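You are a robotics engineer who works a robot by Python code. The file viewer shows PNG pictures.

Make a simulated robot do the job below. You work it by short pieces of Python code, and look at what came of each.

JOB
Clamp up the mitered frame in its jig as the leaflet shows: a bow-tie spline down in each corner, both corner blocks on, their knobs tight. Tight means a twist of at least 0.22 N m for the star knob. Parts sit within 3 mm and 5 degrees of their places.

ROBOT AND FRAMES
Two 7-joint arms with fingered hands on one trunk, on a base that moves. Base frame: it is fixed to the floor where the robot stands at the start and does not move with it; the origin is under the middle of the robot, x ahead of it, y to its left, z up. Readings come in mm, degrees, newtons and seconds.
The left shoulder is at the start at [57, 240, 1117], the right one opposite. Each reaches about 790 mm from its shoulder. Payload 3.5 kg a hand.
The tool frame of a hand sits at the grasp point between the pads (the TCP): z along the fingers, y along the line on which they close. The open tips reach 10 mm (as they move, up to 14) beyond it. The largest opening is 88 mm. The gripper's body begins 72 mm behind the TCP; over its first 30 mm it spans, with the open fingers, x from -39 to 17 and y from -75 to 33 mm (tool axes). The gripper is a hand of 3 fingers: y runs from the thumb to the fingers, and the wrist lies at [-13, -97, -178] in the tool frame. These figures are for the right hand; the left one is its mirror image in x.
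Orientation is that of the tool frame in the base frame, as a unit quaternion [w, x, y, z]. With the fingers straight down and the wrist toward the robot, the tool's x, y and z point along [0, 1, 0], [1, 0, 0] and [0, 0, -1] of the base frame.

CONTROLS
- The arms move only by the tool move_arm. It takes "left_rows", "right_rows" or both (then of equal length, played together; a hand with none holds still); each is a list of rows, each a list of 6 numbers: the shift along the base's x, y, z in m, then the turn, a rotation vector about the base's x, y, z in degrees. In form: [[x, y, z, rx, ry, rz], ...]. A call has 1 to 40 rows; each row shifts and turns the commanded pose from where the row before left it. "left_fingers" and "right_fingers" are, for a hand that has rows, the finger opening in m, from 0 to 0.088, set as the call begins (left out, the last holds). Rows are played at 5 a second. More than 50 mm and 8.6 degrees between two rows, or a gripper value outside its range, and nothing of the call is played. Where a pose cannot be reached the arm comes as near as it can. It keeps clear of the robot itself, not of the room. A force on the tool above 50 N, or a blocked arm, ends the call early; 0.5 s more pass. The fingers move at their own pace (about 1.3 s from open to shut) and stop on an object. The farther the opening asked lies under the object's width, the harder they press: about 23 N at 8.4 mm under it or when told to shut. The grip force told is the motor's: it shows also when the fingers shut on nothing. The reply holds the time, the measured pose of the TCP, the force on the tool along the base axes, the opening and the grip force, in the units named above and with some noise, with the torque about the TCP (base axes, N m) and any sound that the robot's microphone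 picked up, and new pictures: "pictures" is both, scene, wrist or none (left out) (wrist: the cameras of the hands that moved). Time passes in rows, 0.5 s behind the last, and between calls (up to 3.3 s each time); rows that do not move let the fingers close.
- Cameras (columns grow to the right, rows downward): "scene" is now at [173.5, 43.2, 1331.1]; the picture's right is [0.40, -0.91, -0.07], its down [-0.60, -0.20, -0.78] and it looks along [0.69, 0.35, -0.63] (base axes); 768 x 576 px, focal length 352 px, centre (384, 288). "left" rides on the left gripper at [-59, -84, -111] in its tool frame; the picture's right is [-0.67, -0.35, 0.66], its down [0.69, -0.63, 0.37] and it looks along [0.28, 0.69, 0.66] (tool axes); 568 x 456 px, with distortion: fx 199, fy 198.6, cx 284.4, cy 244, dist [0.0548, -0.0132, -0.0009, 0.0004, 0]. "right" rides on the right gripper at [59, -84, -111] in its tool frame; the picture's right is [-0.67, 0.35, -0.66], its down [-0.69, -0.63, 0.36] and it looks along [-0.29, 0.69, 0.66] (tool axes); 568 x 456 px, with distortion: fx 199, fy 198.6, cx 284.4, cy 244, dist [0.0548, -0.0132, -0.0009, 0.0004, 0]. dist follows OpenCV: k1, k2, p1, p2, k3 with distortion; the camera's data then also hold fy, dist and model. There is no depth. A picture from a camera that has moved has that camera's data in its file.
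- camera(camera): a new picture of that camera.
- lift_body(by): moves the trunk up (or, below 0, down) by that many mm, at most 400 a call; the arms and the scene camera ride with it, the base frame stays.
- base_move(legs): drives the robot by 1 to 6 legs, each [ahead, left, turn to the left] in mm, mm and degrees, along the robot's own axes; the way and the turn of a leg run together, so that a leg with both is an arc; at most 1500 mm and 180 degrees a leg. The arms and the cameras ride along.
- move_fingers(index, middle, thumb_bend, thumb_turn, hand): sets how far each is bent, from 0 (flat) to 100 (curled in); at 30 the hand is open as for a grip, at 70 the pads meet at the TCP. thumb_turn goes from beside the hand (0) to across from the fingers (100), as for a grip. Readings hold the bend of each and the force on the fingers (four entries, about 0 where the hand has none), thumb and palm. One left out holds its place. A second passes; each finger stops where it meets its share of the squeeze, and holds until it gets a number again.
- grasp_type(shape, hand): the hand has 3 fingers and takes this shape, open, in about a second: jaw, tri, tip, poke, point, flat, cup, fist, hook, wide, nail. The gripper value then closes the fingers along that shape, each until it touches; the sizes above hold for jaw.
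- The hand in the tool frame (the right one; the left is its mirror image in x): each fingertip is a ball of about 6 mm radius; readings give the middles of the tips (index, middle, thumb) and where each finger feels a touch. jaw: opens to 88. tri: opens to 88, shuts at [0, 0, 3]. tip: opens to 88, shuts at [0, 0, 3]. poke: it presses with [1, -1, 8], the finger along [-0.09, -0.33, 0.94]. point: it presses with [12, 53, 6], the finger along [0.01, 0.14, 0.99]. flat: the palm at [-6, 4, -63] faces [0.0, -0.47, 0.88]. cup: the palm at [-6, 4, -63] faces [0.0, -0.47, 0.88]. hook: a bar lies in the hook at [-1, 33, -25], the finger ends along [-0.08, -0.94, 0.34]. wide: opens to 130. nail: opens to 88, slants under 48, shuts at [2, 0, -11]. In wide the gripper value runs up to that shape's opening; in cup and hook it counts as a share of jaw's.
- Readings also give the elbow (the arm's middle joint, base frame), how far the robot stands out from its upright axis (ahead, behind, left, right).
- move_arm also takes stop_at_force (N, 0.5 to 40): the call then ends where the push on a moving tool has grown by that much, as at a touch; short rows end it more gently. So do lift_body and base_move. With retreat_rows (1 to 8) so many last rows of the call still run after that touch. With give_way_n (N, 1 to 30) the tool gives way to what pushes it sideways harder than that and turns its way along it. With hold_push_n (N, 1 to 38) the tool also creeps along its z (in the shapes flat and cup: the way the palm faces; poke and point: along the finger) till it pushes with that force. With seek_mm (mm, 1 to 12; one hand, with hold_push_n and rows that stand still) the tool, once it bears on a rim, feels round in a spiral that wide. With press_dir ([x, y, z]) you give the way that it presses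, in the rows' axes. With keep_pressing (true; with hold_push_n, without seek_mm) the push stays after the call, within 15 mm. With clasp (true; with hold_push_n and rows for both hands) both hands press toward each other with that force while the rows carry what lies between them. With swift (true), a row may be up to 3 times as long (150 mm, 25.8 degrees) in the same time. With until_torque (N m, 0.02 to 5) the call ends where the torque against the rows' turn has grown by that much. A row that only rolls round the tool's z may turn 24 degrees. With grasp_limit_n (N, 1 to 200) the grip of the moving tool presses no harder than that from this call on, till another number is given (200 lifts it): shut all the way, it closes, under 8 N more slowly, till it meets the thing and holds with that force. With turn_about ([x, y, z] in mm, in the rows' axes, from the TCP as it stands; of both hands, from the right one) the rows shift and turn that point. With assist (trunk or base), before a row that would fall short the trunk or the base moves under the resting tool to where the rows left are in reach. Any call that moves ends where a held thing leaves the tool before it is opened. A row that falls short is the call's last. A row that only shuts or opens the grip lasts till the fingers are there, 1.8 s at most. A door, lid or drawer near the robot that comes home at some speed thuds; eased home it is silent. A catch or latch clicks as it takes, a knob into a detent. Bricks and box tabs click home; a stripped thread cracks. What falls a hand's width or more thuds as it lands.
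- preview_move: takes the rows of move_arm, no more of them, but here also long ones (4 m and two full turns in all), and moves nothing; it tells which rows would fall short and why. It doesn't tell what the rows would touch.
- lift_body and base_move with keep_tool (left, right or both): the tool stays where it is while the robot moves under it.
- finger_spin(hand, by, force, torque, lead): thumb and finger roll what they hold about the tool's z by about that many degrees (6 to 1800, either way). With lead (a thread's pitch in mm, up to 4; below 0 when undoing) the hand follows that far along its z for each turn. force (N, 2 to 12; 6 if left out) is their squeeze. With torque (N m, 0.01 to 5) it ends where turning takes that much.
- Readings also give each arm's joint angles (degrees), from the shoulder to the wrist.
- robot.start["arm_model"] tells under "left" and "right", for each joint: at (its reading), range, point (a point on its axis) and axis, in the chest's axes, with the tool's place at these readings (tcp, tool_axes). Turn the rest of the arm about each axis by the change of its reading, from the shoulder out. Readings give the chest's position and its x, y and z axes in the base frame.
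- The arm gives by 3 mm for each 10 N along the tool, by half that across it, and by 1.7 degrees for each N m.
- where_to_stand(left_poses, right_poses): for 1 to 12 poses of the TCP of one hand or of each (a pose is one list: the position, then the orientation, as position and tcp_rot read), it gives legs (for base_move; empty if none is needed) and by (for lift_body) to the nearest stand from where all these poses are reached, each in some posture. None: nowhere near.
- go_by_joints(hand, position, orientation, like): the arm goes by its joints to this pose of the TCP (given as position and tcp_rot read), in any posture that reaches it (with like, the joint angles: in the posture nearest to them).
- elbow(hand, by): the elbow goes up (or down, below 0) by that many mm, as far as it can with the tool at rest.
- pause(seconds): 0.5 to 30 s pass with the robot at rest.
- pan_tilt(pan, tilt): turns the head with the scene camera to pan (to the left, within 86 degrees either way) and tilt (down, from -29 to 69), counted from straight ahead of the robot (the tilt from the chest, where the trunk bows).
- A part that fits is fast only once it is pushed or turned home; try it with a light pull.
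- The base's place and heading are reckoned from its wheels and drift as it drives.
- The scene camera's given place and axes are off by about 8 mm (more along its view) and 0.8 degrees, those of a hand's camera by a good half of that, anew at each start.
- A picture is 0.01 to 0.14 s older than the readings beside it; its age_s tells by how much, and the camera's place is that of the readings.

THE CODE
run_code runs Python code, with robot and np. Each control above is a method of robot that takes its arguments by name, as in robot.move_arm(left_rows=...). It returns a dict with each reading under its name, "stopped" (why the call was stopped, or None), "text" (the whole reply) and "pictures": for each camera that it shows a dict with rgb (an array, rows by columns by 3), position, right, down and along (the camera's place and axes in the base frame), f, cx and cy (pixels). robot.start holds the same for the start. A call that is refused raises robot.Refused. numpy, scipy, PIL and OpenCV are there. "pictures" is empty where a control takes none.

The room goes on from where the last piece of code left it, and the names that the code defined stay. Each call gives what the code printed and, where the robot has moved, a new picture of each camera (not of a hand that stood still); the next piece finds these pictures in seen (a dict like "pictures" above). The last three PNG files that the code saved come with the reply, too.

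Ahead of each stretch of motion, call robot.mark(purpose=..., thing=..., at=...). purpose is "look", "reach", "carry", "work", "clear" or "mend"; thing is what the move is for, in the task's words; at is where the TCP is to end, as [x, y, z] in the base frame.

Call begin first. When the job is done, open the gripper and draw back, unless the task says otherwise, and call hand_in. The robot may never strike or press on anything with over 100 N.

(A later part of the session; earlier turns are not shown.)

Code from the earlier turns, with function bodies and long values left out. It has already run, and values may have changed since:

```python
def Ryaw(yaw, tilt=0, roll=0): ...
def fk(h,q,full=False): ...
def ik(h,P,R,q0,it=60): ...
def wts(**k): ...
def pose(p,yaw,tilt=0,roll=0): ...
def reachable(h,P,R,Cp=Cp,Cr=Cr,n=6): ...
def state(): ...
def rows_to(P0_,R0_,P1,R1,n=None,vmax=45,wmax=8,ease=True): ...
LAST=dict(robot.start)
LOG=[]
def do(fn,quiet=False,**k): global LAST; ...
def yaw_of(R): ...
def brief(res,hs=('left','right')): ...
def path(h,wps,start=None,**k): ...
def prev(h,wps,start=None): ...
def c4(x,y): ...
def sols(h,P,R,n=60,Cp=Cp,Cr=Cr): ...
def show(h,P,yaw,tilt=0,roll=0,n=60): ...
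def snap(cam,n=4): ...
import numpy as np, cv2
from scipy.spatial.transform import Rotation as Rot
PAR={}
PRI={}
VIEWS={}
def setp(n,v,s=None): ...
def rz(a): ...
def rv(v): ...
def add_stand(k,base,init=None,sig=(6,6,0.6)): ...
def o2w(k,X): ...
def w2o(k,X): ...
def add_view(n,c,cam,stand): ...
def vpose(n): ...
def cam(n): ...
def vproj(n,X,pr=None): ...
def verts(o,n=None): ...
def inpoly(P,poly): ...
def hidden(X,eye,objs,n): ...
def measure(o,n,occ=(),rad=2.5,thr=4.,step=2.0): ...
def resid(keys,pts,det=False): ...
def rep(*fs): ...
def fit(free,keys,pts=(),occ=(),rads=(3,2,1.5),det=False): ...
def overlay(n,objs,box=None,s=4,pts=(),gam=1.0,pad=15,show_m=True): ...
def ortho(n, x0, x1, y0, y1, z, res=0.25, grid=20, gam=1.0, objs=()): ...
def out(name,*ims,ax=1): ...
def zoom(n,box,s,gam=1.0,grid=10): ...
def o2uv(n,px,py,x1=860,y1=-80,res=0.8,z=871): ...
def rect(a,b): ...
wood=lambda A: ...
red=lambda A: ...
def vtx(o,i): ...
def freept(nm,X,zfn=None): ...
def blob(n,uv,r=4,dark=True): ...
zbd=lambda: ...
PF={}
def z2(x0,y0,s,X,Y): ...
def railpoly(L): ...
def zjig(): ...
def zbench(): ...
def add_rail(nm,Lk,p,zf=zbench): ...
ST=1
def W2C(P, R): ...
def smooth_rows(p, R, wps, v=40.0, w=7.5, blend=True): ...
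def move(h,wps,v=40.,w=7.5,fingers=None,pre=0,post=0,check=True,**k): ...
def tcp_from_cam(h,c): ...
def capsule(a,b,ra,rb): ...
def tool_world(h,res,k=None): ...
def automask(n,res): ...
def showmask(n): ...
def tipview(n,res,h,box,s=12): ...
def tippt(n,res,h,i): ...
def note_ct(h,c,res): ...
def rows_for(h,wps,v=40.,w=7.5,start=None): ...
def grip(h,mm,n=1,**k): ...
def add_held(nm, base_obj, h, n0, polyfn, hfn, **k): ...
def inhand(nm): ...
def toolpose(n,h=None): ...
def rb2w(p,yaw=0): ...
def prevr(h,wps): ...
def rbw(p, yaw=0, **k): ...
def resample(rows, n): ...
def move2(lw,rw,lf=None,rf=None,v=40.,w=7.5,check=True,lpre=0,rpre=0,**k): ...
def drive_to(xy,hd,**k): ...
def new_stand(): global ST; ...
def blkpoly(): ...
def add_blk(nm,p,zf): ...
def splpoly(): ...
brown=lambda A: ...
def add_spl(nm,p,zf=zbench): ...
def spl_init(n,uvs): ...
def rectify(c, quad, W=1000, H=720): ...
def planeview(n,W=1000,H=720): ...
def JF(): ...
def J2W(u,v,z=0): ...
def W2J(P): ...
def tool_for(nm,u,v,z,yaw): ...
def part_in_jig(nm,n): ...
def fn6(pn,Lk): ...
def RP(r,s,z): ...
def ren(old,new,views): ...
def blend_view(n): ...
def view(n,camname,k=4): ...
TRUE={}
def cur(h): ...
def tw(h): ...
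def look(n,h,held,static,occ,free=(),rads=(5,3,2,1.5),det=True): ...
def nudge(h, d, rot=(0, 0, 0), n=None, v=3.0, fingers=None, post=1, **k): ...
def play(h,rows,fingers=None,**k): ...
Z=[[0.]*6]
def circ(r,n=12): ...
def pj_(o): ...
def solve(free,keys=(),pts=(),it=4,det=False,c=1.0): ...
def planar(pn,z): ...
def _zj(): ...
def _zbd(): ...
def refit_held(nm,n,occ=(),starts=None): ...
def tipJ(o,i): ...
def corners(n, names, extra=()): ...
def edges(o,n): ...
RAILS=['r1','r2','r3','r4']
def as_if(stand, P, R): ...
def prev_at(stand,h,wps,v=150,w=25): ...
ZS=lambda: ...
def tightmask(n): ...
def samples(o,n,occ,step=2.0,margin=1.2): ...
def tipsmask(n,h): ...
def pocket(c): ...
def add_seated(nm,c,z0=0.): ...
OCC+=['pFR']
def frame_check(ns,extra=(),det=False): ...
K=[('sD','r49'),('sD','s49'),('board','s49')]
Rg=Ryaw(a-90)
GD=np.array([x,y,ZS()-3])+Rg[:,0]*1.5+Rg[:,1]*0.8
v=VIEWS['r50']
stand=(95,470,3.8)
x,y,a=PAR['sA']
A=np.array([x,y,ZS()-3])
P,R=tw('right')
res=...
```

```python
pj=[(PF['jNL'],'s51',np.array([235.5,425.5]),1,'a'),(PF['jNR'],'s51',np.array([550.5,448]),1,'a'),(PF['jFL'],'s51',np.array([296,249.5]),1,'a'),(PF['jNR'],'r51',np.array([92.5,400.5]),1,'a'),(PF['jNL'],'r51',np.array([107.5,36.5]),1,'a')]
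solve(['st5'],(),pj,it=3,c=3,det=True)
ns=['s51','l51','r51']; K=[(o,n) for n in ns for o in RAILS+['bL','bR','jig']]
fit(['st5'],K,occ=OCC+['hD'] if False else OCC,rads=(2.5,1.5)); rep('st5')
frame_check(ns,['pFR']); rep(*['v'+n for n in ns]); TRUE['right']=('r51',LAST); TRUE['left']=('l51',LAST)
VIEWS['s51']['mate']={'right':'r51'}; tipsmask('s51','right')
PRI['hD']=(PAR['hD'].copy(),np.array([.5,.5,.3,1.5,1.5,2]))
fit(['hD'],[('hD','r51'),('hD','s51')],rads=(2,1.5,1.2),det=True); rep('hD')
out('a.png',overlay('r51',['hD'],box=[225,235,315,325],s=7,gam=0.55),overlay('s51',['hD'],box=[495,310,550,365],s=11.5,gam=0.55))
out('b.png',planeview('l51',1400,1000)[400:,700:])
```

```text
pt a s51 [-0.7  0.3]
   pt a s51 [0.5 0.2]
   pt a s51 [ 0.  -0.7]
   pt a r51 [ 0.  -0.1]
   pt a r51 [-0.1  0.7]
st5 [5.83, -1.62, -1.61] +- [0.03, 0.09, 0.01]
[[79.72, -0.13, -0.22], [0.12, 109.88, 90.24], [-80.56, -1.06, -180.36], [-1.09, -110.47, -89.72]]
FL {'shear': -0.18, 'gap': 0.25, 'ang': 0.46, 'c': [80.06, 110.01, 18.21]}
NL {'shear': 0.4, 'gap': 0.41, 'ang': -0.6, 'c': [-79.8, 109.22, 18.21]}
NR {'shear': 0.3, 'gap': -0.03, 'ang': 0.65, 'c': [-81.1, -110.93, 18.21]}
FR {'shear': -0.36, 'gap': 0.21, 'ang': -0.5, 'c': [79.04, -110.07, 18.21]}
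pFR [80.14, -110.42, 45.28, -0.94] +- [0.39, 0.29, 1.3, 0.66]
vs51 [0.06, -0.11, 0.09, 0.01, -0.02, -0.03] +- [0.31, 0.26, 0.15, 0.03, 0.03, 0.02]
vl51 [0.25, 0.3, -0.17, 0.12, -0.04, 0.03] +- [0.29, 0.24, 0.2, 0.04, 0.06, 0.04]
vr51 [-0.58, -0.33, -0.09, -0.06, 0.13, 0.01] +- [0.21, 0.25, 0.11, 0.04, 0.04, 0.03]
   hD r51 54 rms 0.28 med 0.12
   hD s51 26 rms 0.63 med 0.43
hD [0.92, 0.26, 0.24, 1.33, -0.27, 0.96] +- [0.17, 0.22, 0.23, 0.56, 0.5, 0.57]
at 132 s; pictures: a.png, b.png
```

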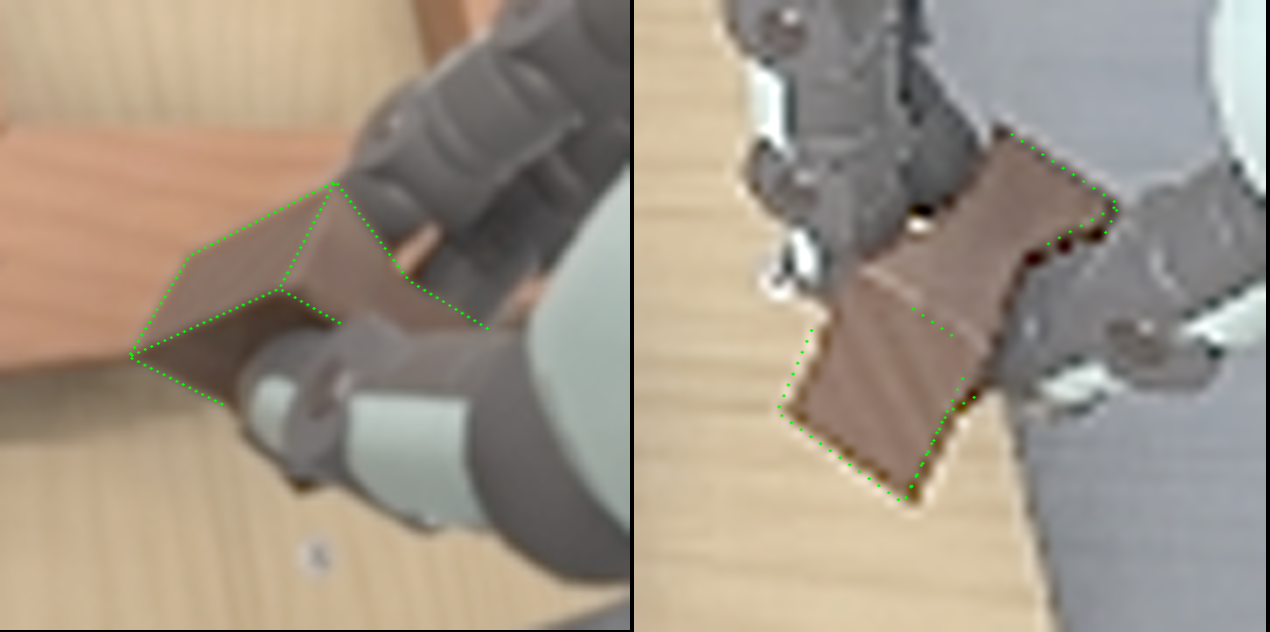

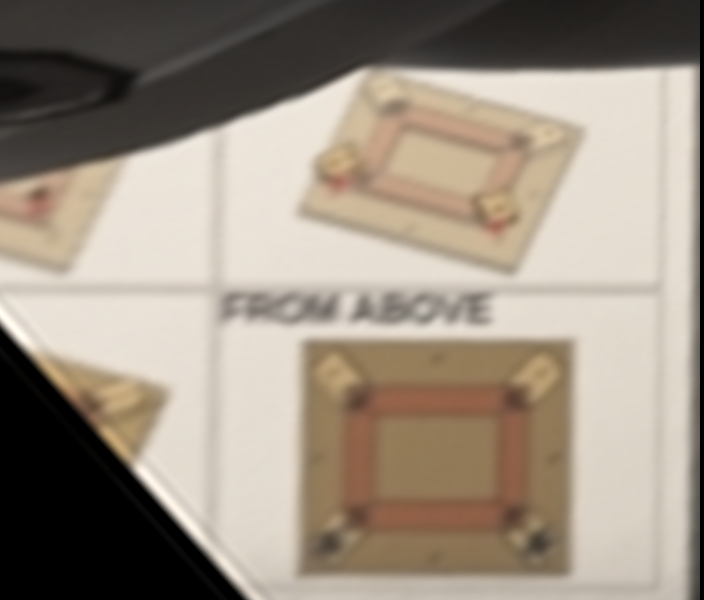

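```python
PRI['hD']=(np.array([0,0,0,1.3,-1,2.]),np.array([2,2,1.,1.5,1.5,2]))
fit(['hD'],[('hD','r51'),('hD','s51')],rads=(1.5,1.2,1.2),det=True); rep('hD')
ce,hd=pocket('NR'); print(ce,hd)
Pt,Rt=tool_for('hD',ce[0],ce[1],ce[2]+5,hd+180 if abs(yaw_of(tool_for('hD',0,0,0,hd)[1])-48)>90 else hd); print(yaw_of(Rt))
res=move('right',[(Pt+[0,0,18],Rt),(Pt,Rt)],v=24,post=1)
def hover_fit(n,h,held,static,c,flip=0):
    view(n,h); tightmask(n); sn='s'+n[1:]; view(sn,'scene'); VIEWS[sn]['mate']={h:n}; tipsmask(sn,h)
    K=[(o,n) for o in static]; KS=[(o,sn) for o in RAILS+['jig','bL','bR']]
    for rad in (2.5,1.5,1.2):
        for k in K: measure(*k,occ=OCC+[held],rad=rad)
        for k in KS: measure(*k,occ=OCC+[held],rad=rad)
        solve(['v'+n,'v'+sn],K+KS,it=1)
    resid(K,(),True); rep('v'+n); TRUE[h]=(n,LAST)
    PRI[held]=(PAR[held].copy(),np.array([.5,.5,.4,1,1,1.5]))
    fit([held],[(held,n),(held,sn)],occ=RAILS,rads=(1.5,1.2),det=True); rep(held)
    ce,hd=pocket(c); pj=part_in_jig(held,n); dy=(hd-pj[3]+90)%180-90
    print('spline',np.round(pj,2).tolist(),'pocket',ce.round(2).tolist(),round(hd,2),'delta',(ce[:2]-pj[:2]).round(2).tolist(),round(dy,2))
    u=vproj(sn,J2W(*ce))[0].astype(int); bx=[280,250,345,320] if h=='left' else [225,250,290,320]
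    out('a.png',overlay(n,[held]+[o for o in static if o!='jig'],box=bx,s=8,gam=0.5),zoom(n,bx,8,gam=0.5),overlay(sn,[held]+RAILS,box=[u[0]-25,u[1]-35,u[0]+25,u[1]+20],s=9,gam=0.5))
    return ce,pj,dy
ce,pj,dy=hover_fit('r52','right','hD',['r1','r2','r3','r4','jig'],'NR')
```

```text
hD r51 54 rms 0.26 med 0.13
   hD s51 28 rms 0.33 med 0.16
hD [1.52, 1.19, 1.49, 1.18, -0.33, 0.91] +- [0.19, 0.24, 0.32, 0.59, 0.5, 0.57]
[ -81.1 -110.9   18.2] -44.71227030298243
48.27500413528793
t 134.0 stopped None base [90.7, 473.4, 5.5] chest [114.8, 479.2, 1121.0]
  right [512.0, 423.5, 920.6] yaw 49.9 z [0.018, 0.019, -1.0] F [-0.1, -0.5, -0.8] T [0.01, 0.01, -0.05] w 5.9 g 7.0
  >> ["right joints allow a turn about the tool's z of: [60.0, -130.0]"]
   r1 r52 96 rms 0.29 med 0.15
   r2 r52 144 rms 0.23 med 0.11
   r3 r52 205 rms 0.21 med 0.13
   r4 r52 20 rms 0.37 med 0.25
   jig r52 205 rms 0.20 med 0.13
vr52 [-0.59, -0.82, -0.14, -0.03, 0.1, -0.05] +- [0.12, 0.16, 0.06, 0.03, 0.03, 0.03]
   hD r52 50 rms 0.25 med 0.11
   hD s52 23 rms 0.32 med 0.14
hD [2.18, 1.33, 1.59, 1.37, -1.39, 1.22] +- [0.17, 0.25, 0.29, 0.62, 0.43, 0.56]
spline [-81.44, -110.45, 22.67, 135.48, -1.21, 0.12] pocket [-81.05, -110.88, 18.21] -44.71 delta [0.39, -0.43] -0.19
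at 134 s; pictures: scene, right, a.png
```

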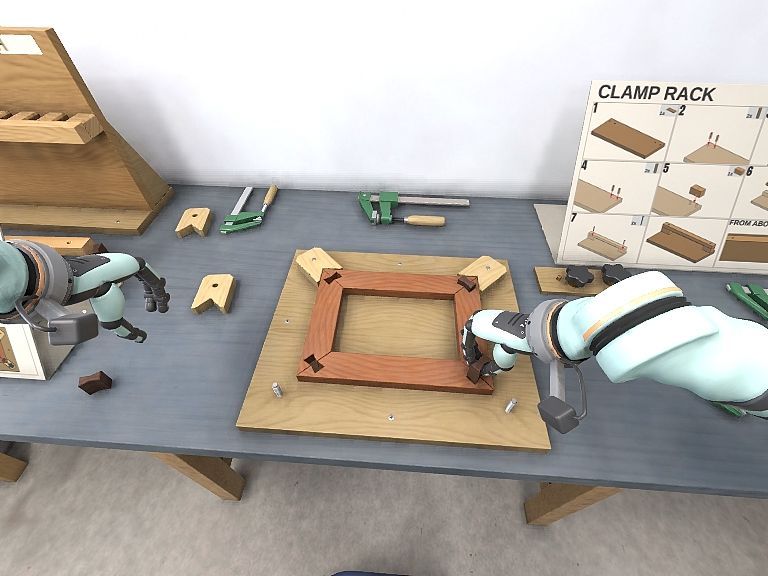

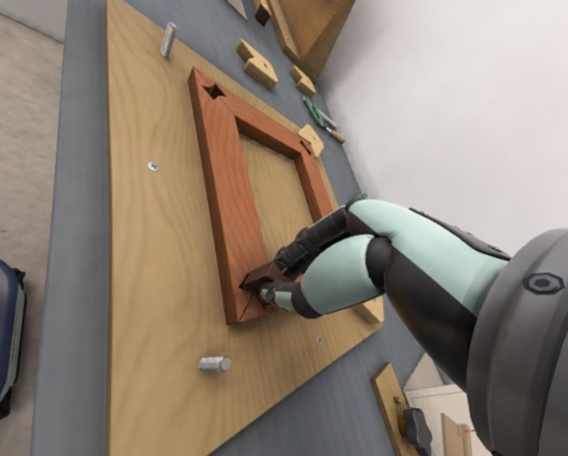

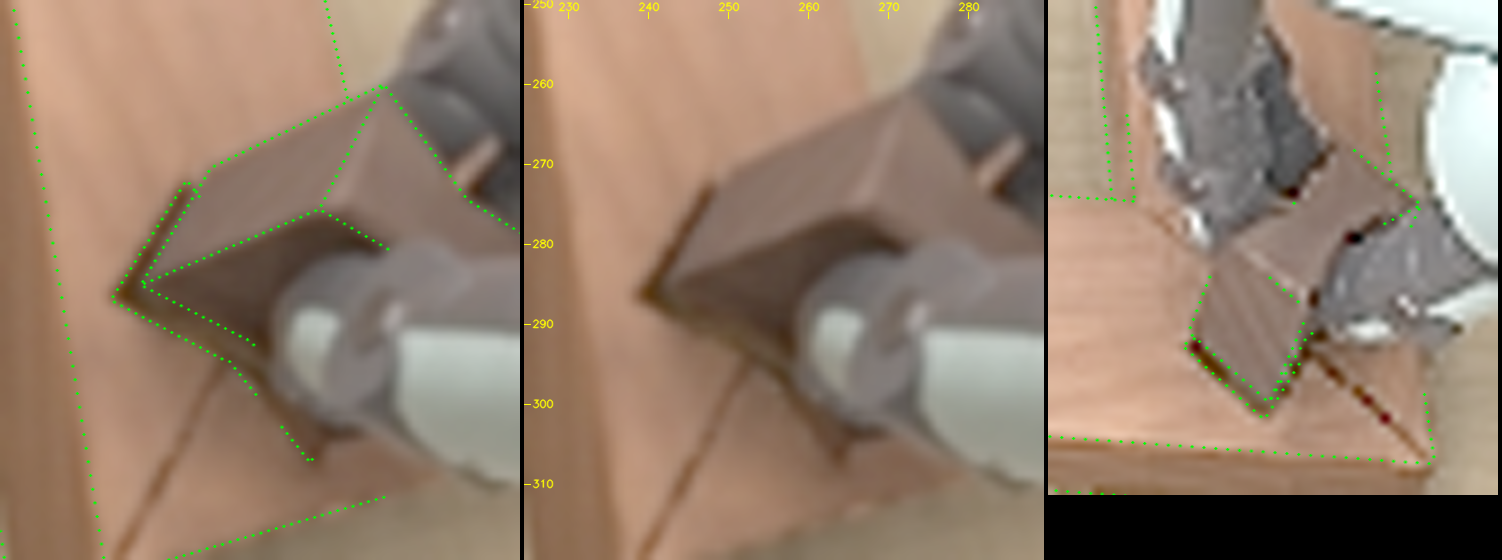

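```python
def insert(h,held,ce,pj,dy,n,static,depth=11.5,f=7):
    top=ce[2]+PAR['gz'][0]; gap=pj[2]-top
    robot.mark(purpose="carry",thing="bow-tie spline",at=list(np.array(LAST[h+'_position'])-[0,0,gap+depth]))
    rows=nudge(h,np.r_[ce[:2]-pj[:2],-min(1.5,gap-1)],[0,0,dy],n=1)+nudge(h,[0,0,-(gap-min(1.5,gap-1)+4)],v=1.5)+nudge(h,[0,0,-(depth-4)],v=2.5)
    res=play(h,rows,stop_at_force=f)
    view(n,h); tightmask(n); fit(['v'+n],[(o,n) for o in static],occ=OCC+[held],rads=(3,1.5,1.2)); TRUE[h]=(n,LAST)
    p2=part_in_jig(held,n); print('spline',np.round(p2,2).tolist(),'depth',round(top-p2[2],1))
    bx=[275,245,345,320] if h=='left' else [225,245,295,320]
    out('b.png',overlay(n,[held]+[o for o in static if o!='jig'],box=bx,s=8,gam=0.5),zoom(n,bx,8,gam=0.5))
    return top-p2[2],p2
dep,p2=insert('right','hD',ce,pj,dy,'r53',['r1','r2','r3','r4','jig'])
```

```text
t 135.9 stopped None base [90.7, 473.4, 5.5] chest [114.7, 479.1, 1121.0]
  right [511.8, 422.5, 907.1] yaw 49.9 z [0.018, 0.019, -1.0] F [0.9, -0.3, 0.2] T [0.01, 0.01, -0.02] w 5.9 g 7.0
  >> ["right joints allow a turn about the tool's z of: [60.0, -140.0]"]
  ff [4.9, 1.3, 0.0, 0.0, 6.5, 0.0] mean None
spline [-81.28, -110.91, 8.08, 135.49, -1.22, 0.11] depth 11.1
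at 136 s; pictures: scene, right, b.png
```

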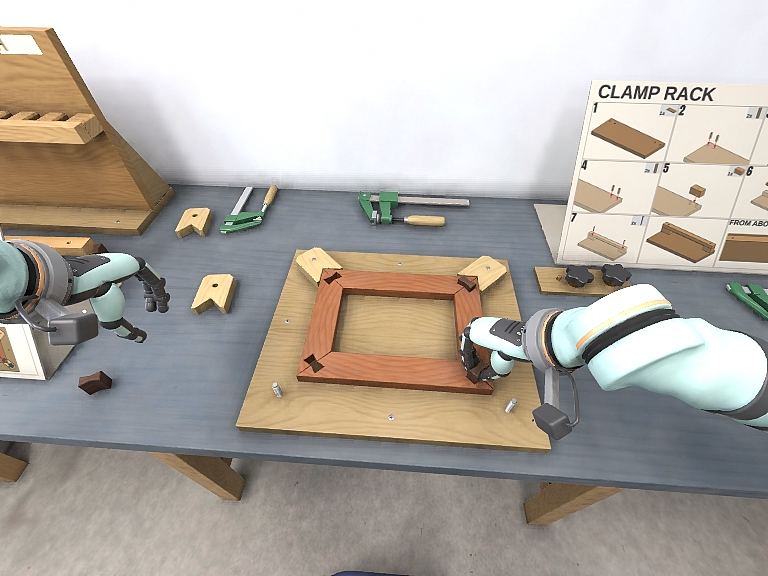

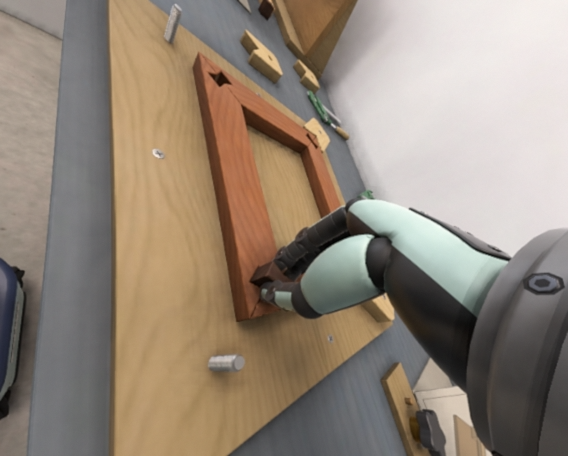

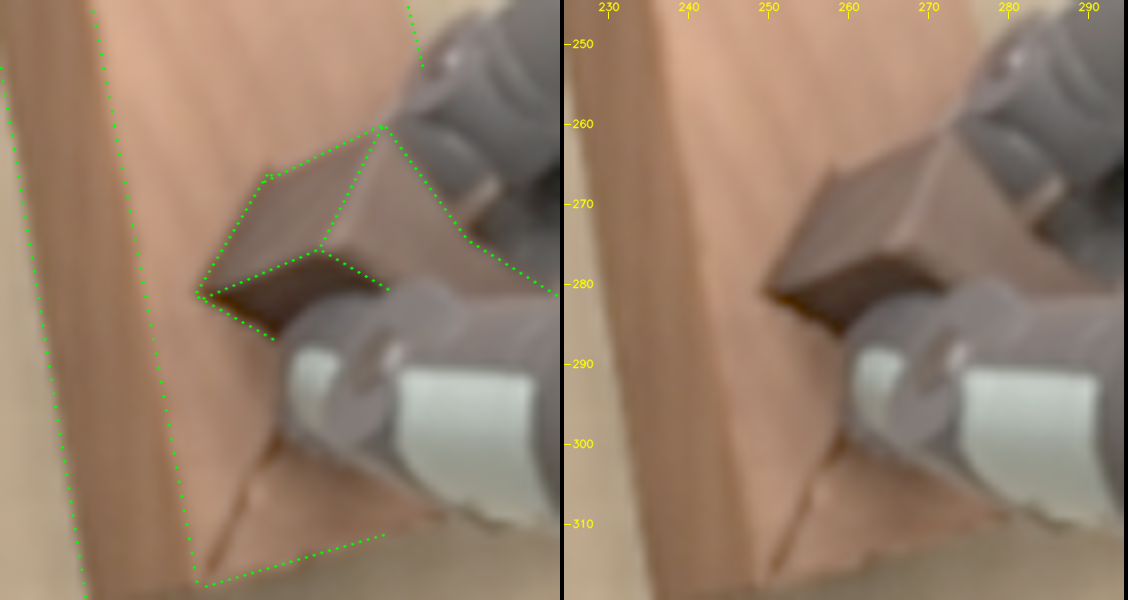

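```python
import inspect
print(LAST['right_position'],LAST['right_tcp_rot'],LAST['left_position'])
print(PAR['sA'],PAR['sB'],ZS())
print(Z)
for c in ['FL','NL','NR','FR']: print(c,pocket(c))
```

```text
[511.8, 422.5, 907.1] [0.005, 0.343, 0.939, 0.012] [460.4, 811.5, 998.8]
[441.4 925.2 -60.2] [ 680.7 1091.4   23.3] 885.2606042966066
[[0.0, 0.0, 0.0, 0.0, 0.0, 0.0]]
FL (array([ 80. , 110. ,  18.2]), np.float64(-45.18695977679335))
NL (array([-79.9, 109.3,  18.2]), np.float64(45.360863828729556))
NR (array([ -81.1, -110.9,   18.2]), np.float64(-44.71227030298243))
FR (array([  79.1, -110.1,   18.2]), np.float64(44.65163523071406))
at 136 s; pictures: none, as the robot has not moved
```

```python
robot.mark(purpose="clear",thing="bow-tie spline",at=list(np.array(LAST['right_position'])+[0,0,22]))
res=play('right',nudge('right',[0,0,2.5],n=1)+Z*2+nudge('right',[0,0,20],n=2),fingers=22)
print(res['text'])
add_seated('pNR','NR'); n='R54'; view(n,'right'); tightmask(n)
static=['r3','r4','jig','r2']
fit(['v'+n],[(o,n) for o in static],occ=OCC+['pNR'],rads=(3,1.5,1.2)); TRUE['right']=(n,LAST)
fit(['pNR'],[('pNR',n)],occ=OCC+['pNR'],rads=(3,1.5,1.2),det=True); rep('pNR')
u=vproj(n,J2W(*pocket('NR')[0]))[0].astype(int); bx=[u[0]-35,u[1]-40,u[0]+35,u[1]+30]
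out('a.png',overlay(n,['pNR','r3','r4'],box=bx,s=8,gam=0.5),zoom(n,bx,8,gam=0.5))
```

```text
t 137.5 stopped None base [90.7, 473.4, 5.5] chest [115.2, 478.8, 1120.2]
  right [513.4, 422.5, 930.3] yaw 49.9 z [0.016, 0.02, -1.0] F [-0.1, -0.9, -0.3] T [-0.02, 0.0, -0.01] w 20.5 g 0.1
  >> ["right joints allow a turn about the tool's z of: [60.0, -130.0]"]
  ff [0.0, 0.1, 0.0, 0.0, 0.0, 0.1] mean None
time: 137.5
left_position: [460.6, 811.6, 998.9]
left_tcp_rot: [-0.001, 0.674, 0.739, 0.002]
left_ft_force: [0.0, -0.7, -0.6]
left_torque: [-0.01, -0.02, -0.03]
left_width: 24.9
left_grasp_force: 0.1
left_shape: jaw
left_bend: [57.0, 57.0, 58.0, 100.0]
left_finger forces: [0.1, 0.0, 0.0, 0.1, 0.0, 0.1]
left_fingertips: [[-4.4, 20.3, 4.2], [8.2, 20.2, 2.7], [-0.4, -21.5, 2.6]]
left_joint angles: [26.1, 74.1, 8.1, 141.5, 106.2, -118.1, 92.3]
left_elbow: [195.4, 1007.2, 1046.0]
right_position: [513.4, 422.5, 930.3]
right_tcp_rot: [0.004, 0.343, 0.939, 0.012]
right_ft_force: [-0.1, -0.9, -0.3]
right_torque: [-0.02, 0.0, -0.01]
right_width: 20.5
right_grasp_force: 0.1
right_shape: jaw
right_bend: [60.0, 60.0, 61.0, 100.0]
right_finger forces: [0.0, 0.1, 0.0, 0.0, 0.0, 0.1]
right_fingertips: [[5.3, 17.1, 3.3], [-10.1, 16.6, 2.9], [-0.6, -18.3, 2.7]]
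right_joint angles: [58.1, 58.0, -42.8, 135.5, 83.8, -89.3, 64.3]
right_elbow: [416.5, 60.1, 1035.0]
right joints allow a turn about the tool's z of: [60.0, -130.0]
trunk travel left (down, up): [-199.0, 255.0]
robot x, y, heading: [90.7, 473.4, 5.5]
stands out: [462.0, 252.0, 597.0, 514.0]
chest position: [115.2, 478.8, 1120.2]
chest axes: [[0.98, 0.0941, -0.1755], [-0.0957, 0.9954, -0.0004], [0.1746, 0.0172, 0.9845]]
head pan, tilt: [2.9, 38.1]
   pNR R54 30 rms 0.26 med 0.12
pNR [-81.05, -110.79, -45.1, -0.11] +- [0.38, 0.18, 0.8, 0.58]
at 137 s; pictures: scene, right, a.png
```

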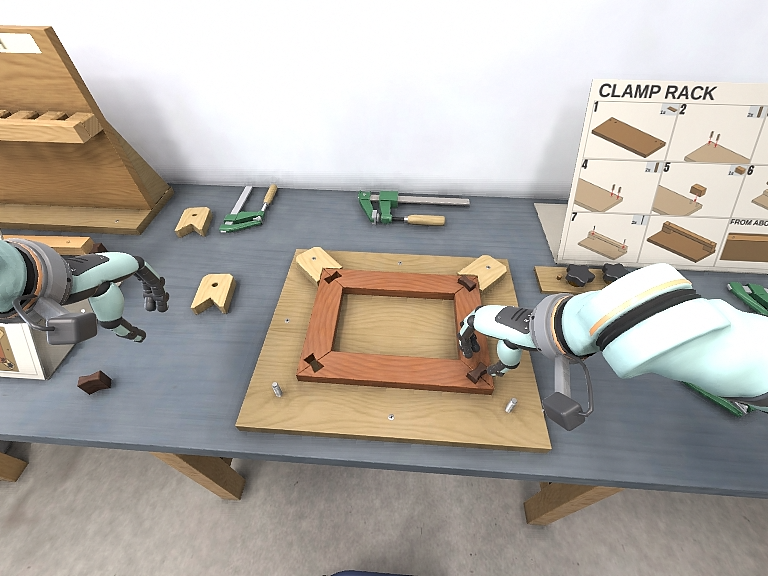

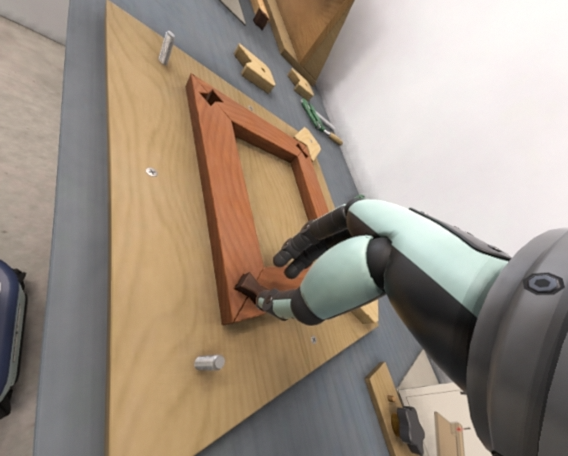

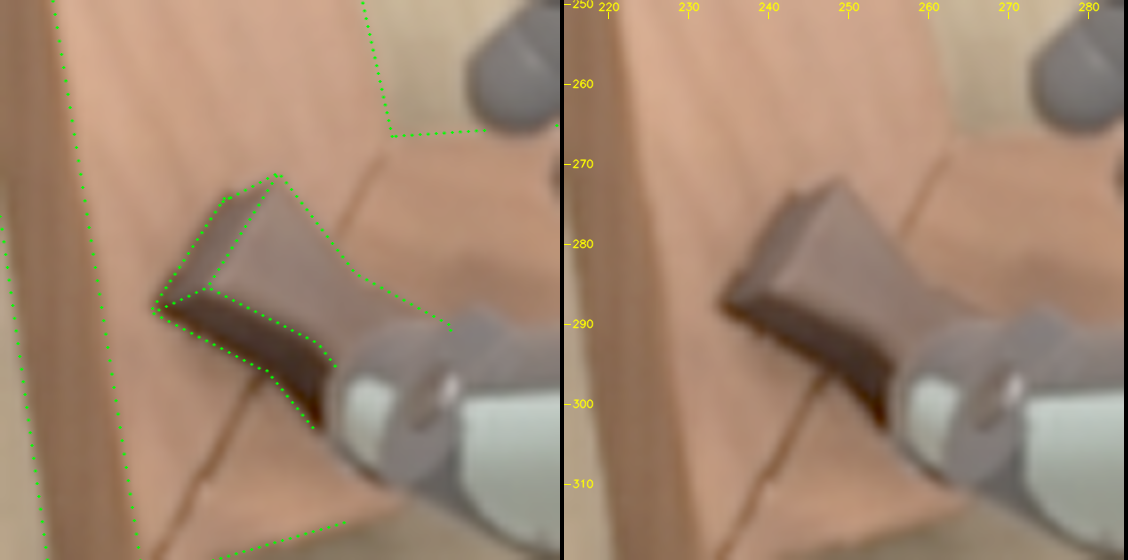

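```python
OCC.append('pNR')
view('L54','left'); tightmask('L54'); view('s54','scene')
print([k for k in VIEWS][-12:])
u=vproj('L54',np.r_[PAR['sA'][:2],ZS()])[0].astype(int); bx=[u[0]-35,u[1]-35,u[0]+35,u[1]+35]
u2=vproj('s54',np.r_[PAR['sA'][:2],ZS()])[0].astype(int); bx2=[u2[0]-35,u2[1]-35,u2[0]+35,u2[1]+35]
out('a.png',overlay('L54',['sA'],box=bx,s=8,gam=0.5),overlay('s54',['sA'],box=bx2,s=8,gam=0.5))
out('b.png',overlay('L54',['sA','jig','bA','bB','sB'],box=[0,0,568,456],s=2,gam=0.8))
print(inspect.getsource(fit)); print(PRI['sA'])
```

```text
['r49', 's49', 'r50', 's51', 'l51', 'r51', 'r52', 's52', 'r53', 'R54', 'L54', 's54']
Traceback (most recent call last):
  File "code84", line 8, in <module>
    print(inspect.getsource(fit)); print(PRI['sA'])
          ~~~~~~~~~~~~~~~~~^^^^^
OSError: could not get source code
at 137 s; pictures: a.png, b.png
```

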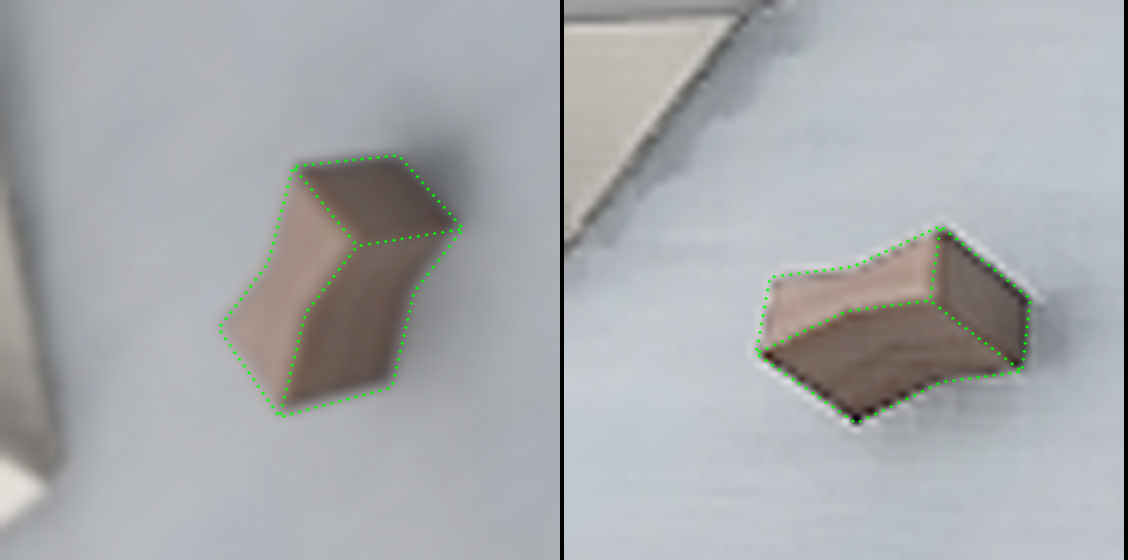

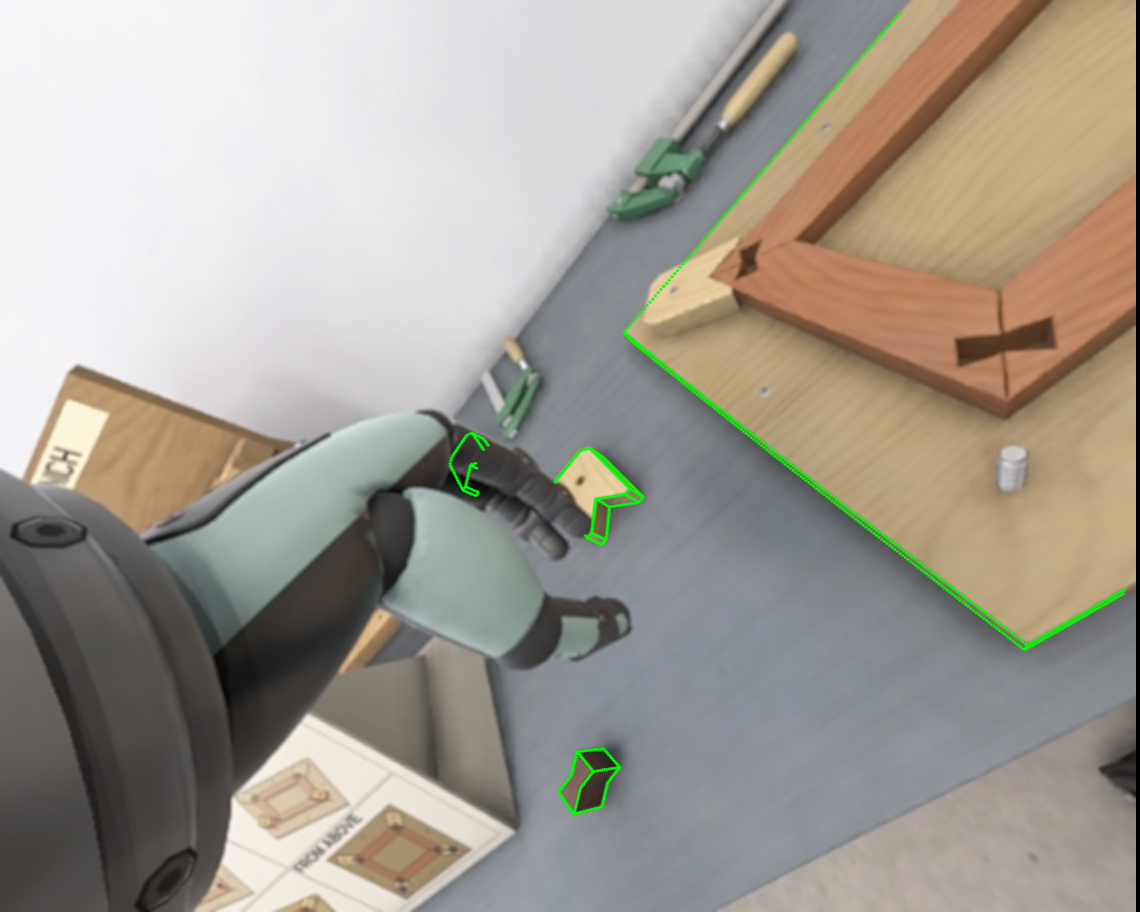

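```python
K=[(o,'L54') for o in ['jig','r2','r3','bL']]
fit(['vL54'],K,occ=OCC,rads=(3,1.5,1.2)); fit(['sA'],[('sA','L54'),('sA','s54')],occ=['sA'],rads=(2,1.5),det=True); rep('sA','vL54'); TRUE['left']=('L54',LAST)
def spl_pose(o,h,yaw,dz=0):
    R=Ryaw(yaw); P=np.r_[PAR[o][:2],ZS()-3+dz]+(-1.5 if h=='left' else 1.5)*R[:,0]+0.8*R[:,1]; return P,R
yA=PAR['sA'][2]+90; PA,RA=spl_pose('sA','left',yA)
pl,Rl=tw('left'); pr,Rr=tw('right'); print(pl,pr,PA,yA)
lw=[(PA+[0,0,60]+(pl-PA)*[.2,.2,0],Ryaw(yA-3)),(PA+[0,0,32],RA)]
rw=[(pr+[0,-5,35],Rr),rbw([400,-210,1010],55)]
robot.mark(purpose="reach",thing="bow-tie spline",at=list(w2o(ST,PA)))
res=move2(lw,rw,lf=27,v=35)
view('l55','left'); tightmask('l55')
fit(['vl55'],[(o,'l55') for o in ['jig','r2','r3','bL']],occ=OCC,rads=(3,1.5,1.2)); 
fit(['sA'],[('sA','l55'),('sA','L54')],occ=['sA'],rads=(3,2,1.5),det=True); rep('sA','vl55'); TRUE['left']=('l55',LAST)
u=vproj('l55',np.r_[PAR['sA'][:2],ZS()])[0].astype(int); bx=[u[0]-45,u[1]-45,u[0]+45,u[1]+45]
out('a.png',overlay('l55',['sA'],box=bx,s=7,gam=0.5))
print(tw('left')[0],spl_pose('sA','left',PAR['sA'][2]+90)[0])
```

```text
sA L54 54 rms 0.28 med 0.21
   sA s54 51 rms 0.30 med 0.25
sA [441.8, 925.2, -60.65] +- [0.1, 0.17, 0.71]
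vL54 [0.23, 0.2, -0.16, 0.09, -0.03, 0.06] +- [0.26, 0.22, 0.2, 0.04, 0.06, 0.04]
[475.4 799.7 999.3] [515.1 409.5 928.9] [443.2 924.3 882.3] 29.345317012831423
t 139.2 stopped None base [90.7, 473.4, 5.5] chest [115.3, 477.8, 1120.6]
  left [423.0, 934.9, 914.3] yaw 31.0 z [-0.004, 0.0, -1.0] F [-0.1, -0.3, -0.5] T [0.03, 0.01, 0.03] w 24.9 g 0.1
  right [510.2, 301.8, 1011.1] yaw 60.6 z [0.002, 0.001, -1.0] F [1.2, -0.6, -0.5] T [0.01, 0.0, 0.02] w 20.6 g 0.0
  >> ["left joints allow a turn about the tool's z of: [130.0, -50.0]", "right joints allow a turn about the tool's z of: [40.0, -60.0]"]
   sA l55 54 rms 0.46 med 0.32
   sA L54 54 rms 0.40 med 0.30
sA [442.4, 925.35, -59.89] +- [0.09, 0.13, 0.66]
vl55 [0.0, 0.0, 0.0, 0.0, 0.0, 0.0] +- [0.6, 0.6, 0.6, 0.1, 0.1, 0.1]
[442.2 924.6 915.1] [443.8 924.5 882.3]
at 139 s; pictures: scene, right, left, a.png
```

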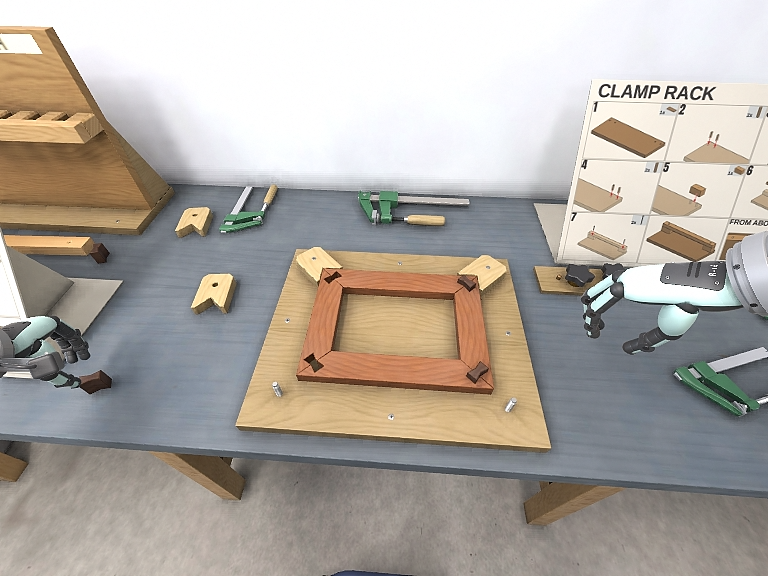

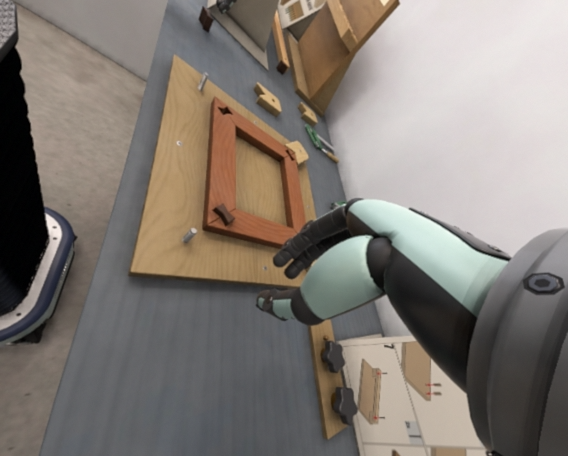

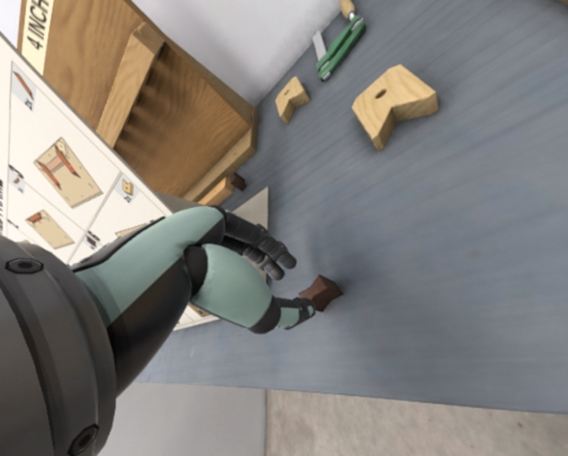

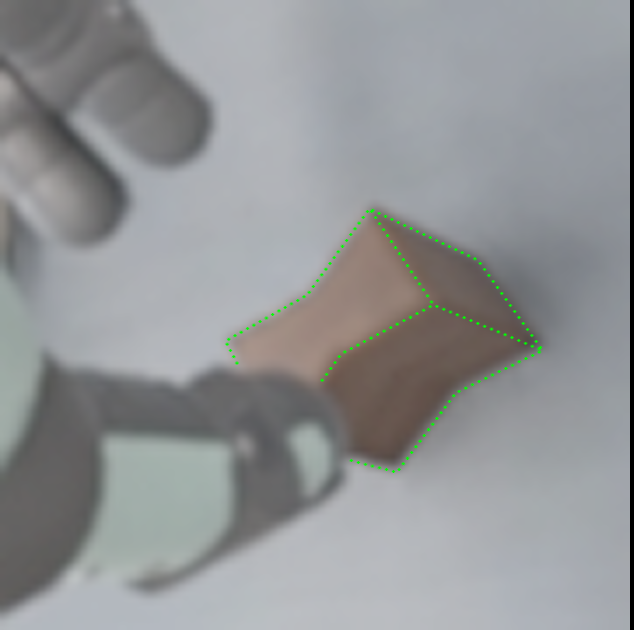

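```python
fit(['sA'],[('sA','l55')],occ=['sA'],rads=(2,1.5),det=True); rep('sA')
PA,RA=spl_pose('sA','left',PAR['sA'][2]+90); print(PA)
res=move('left',[(PA,RA)],v=14,stop_at_force=None) if False else move('left',[(PA,RA)],v=14)
res=grip('left',0,grasp_limit_n=7)
view('l56','left'); tightmask('l56')
add_held('hA','sA','left','l56',splpoly,lambda:PAR['splH'][0],wbot=1.0); PRI['hA']=(np.zeros(6),np.array([2,3,.25,2,2,3]))
fit(['hA'],[('hA','l56')],occ=['hA'],rads=(4,2.5,1.5,1.2),det=True); rep('hA'); print(inhand('hA'))
bx=[275,245,345,320]
out('a.png',overlay('l56',['hA'],box=bx,s=8,gam=0.5),zoom('l56',bx,8,gam=0.5))
```

```text
sA l55 56 rms 0.42 med 0.20
sA [442.72, 925.24, -59.66] +- [0.11, 0.16, 0.82]
[444.2 924.3 882.3]
t 140.4 stopped None base [90.7, 473.4, 5.5] chest [113.3, 478.7, 1121.3]
  left [426.8, 934.6, 880.4] yaw 32.0 z [0.004, -0.0, -1.0] F [-0.4, 0.4, 0.1] T [-0.03, 0.01, 0.02] w 24.9 g 0.2
  >> ["left joints allow a turn about the tool's z of: [150.0, -30.0]"]
t 141.9 stopped None base [90.7, 473.4, 5.5] chest [113.3, 478.7, 1121.3]
  left [426.8, 934.6, 880.7] yaw 32.0 z [0.004, -0.0, -1.0] F [0.2, 0.1, -0.5] T [-0.01, 0.01, 0.0] w 3.2 g 6.9
  >> ["left joints allow a turn about the tool's z of: [150.0, -30.0]"]
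  tips [[-4.8, 5.0, 4.0], [9.5, 10.5, 2.7], [1.2, -11.8, 2.9]] [7.4, 1.4, 0.0, 0.0, 8.8, 0.1]
   hA l56 48 rms 0.31 med 0.14
hA [0.66, -1.43, -0.0, -1.87, 1.21, -7.96] +- [0.22, 0.28, 0.25, 0.67, 0.7, 0.78]
(array([[-1. , -0.1, -0. ],
       [-0.1,  1. ,  0. ],
       [ 0. ,  0. , -1. ]]), array([ 1.9, -3.5, 22.8]))
at 142 s; pictures: scene, left, a.png
```

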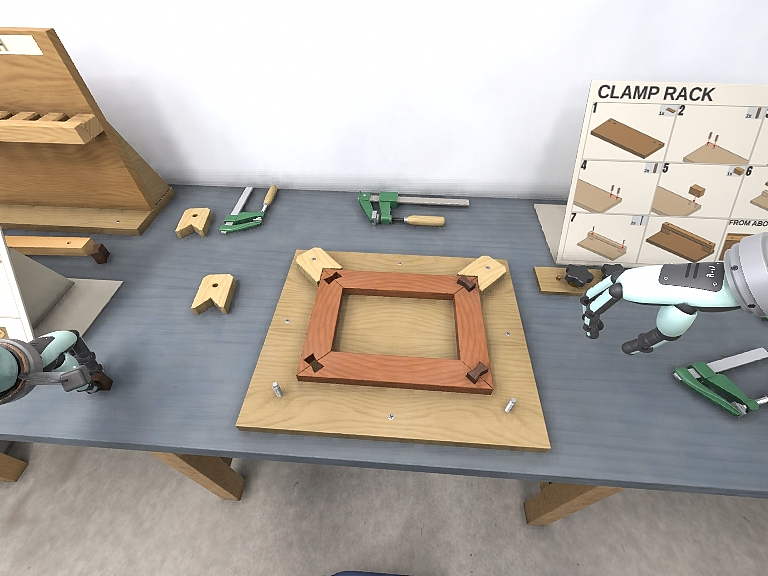

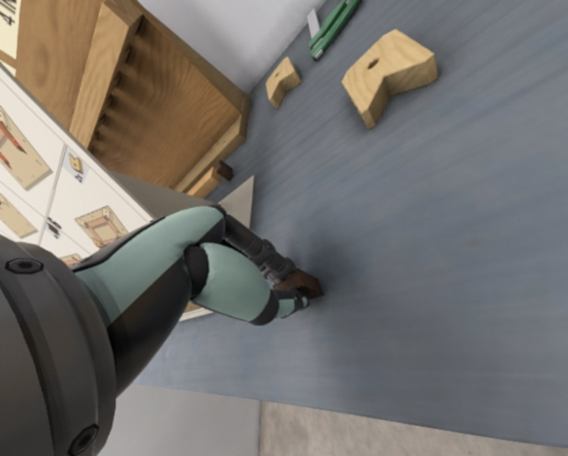

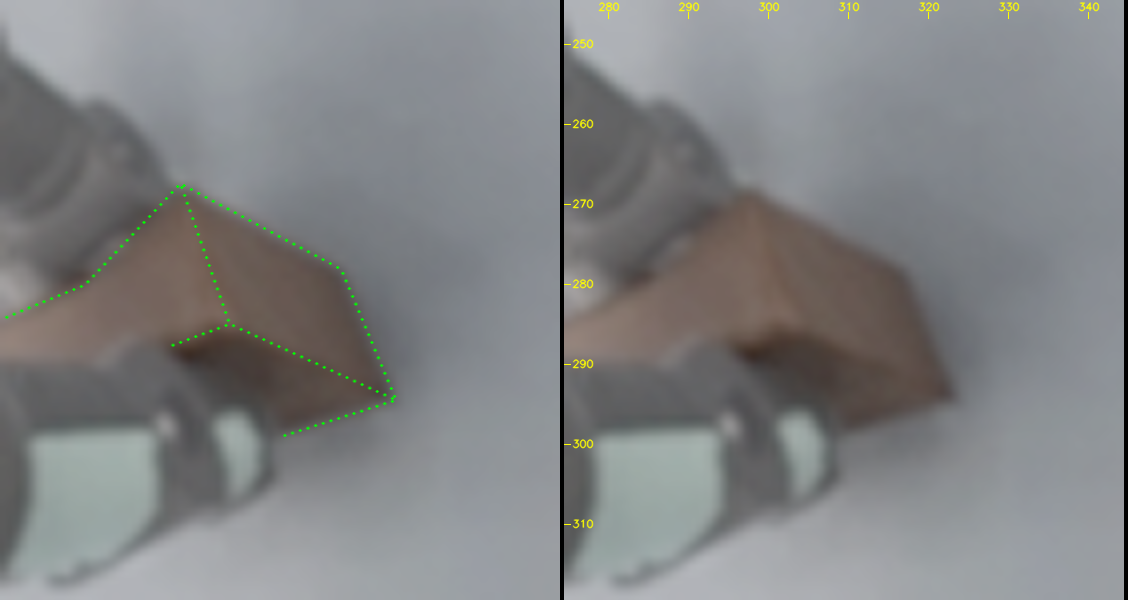

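```python
ce,hd=pocket('NL')
cands=[tool_for('hA',ce[0],ce[1],ce[2]+5,hd+a) for a in (0,180)]
print([ (P.round(1),round(yaw_of(R),1)) for P,R in cands])
PT,RT=min(cands,key=lambda c:abs((yaw_of(c[1])+41+180)%360-180))
TRUE['left']=('l56',LAST); p0,R0=tw('left')
def slerp(Ra,Rb,t): return Rot.from_rotvec(Rot.from_matrix(Rb@Ra.T).as_rotvec()*t).as_matrix()@Ra
wps=[(p0+[0,0,30],R0),(np.r_[(p0*0.75+PT*0.25)[:2],958],slerp(R0,RT,0.25)),(np.r_[(p0*0.1+PT*0.9)[:2],958],slerp(R0,RT,0.92)),(PT+[0,0,14],RT),(PT,RT)]
robot.mark(purpose="carry",thing="bow-tie spline",at=list(w2o(ST,PT)))
res=move('left',wps,v=30,w=7,post=1)
STL=['r2','r3','jig','r1','r4']
ce,pj,dy=hover_fit('l57','left','hA',STL,'NL')
```

```text
[(array([498.9, 631. , 922.1]), np.float64(147.3)), (array([502.1, 625.9, 922.1]), np.float64(-32.7))]
t 145.4 stopped None base [90.7, 473.4, 5.5] chest [116.0, 478.2, 1121.9]
  left [491.7, 637.4, 921.4] yaw -31.1 z [0.013, -0.039, -0.999] F [-0.7, -0.2, 0.3] T [0.02, -0.03, 0.01] w 2.6 g 6.6
  >> ["left joints allow a turn about the tool's z of: [130.0, -60.0]"]
   r2 l57 15 rms 0.59 med 0.47
   r3 l57 204 rms 0.28 med 0.20
   jig l57 189 rms 0.18 med 0.09
   r1 l57 113 rms 0.21 med 0.09
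   r4 l57 126 rms 0.23 med 0.13
vl57 [0.37, -0.12, -0.42, 0.15, -0.09, 0.06] +- [0.12, 0.2, 0.07, 0.03, 0.03, 0.03]
   hA l57 41 rms 0.40 med 0.22
   hA s57 23 rms 0.49 med 0.25
hA [1.86, -1.66, -0.16, -2.97, 1.38, -7.67] +- [0.19, 0.27, 0.32, 0.61, 0.58, 0.73]
spline [-81.3, 106.55, 22.7, -134.4, 0.1, -1.14] pocket [-79.85, 109.26, 18.21] 45.36 delta [1.45, 2.72] -0.24
at 145 s; pictures: scene, left, a.png
```

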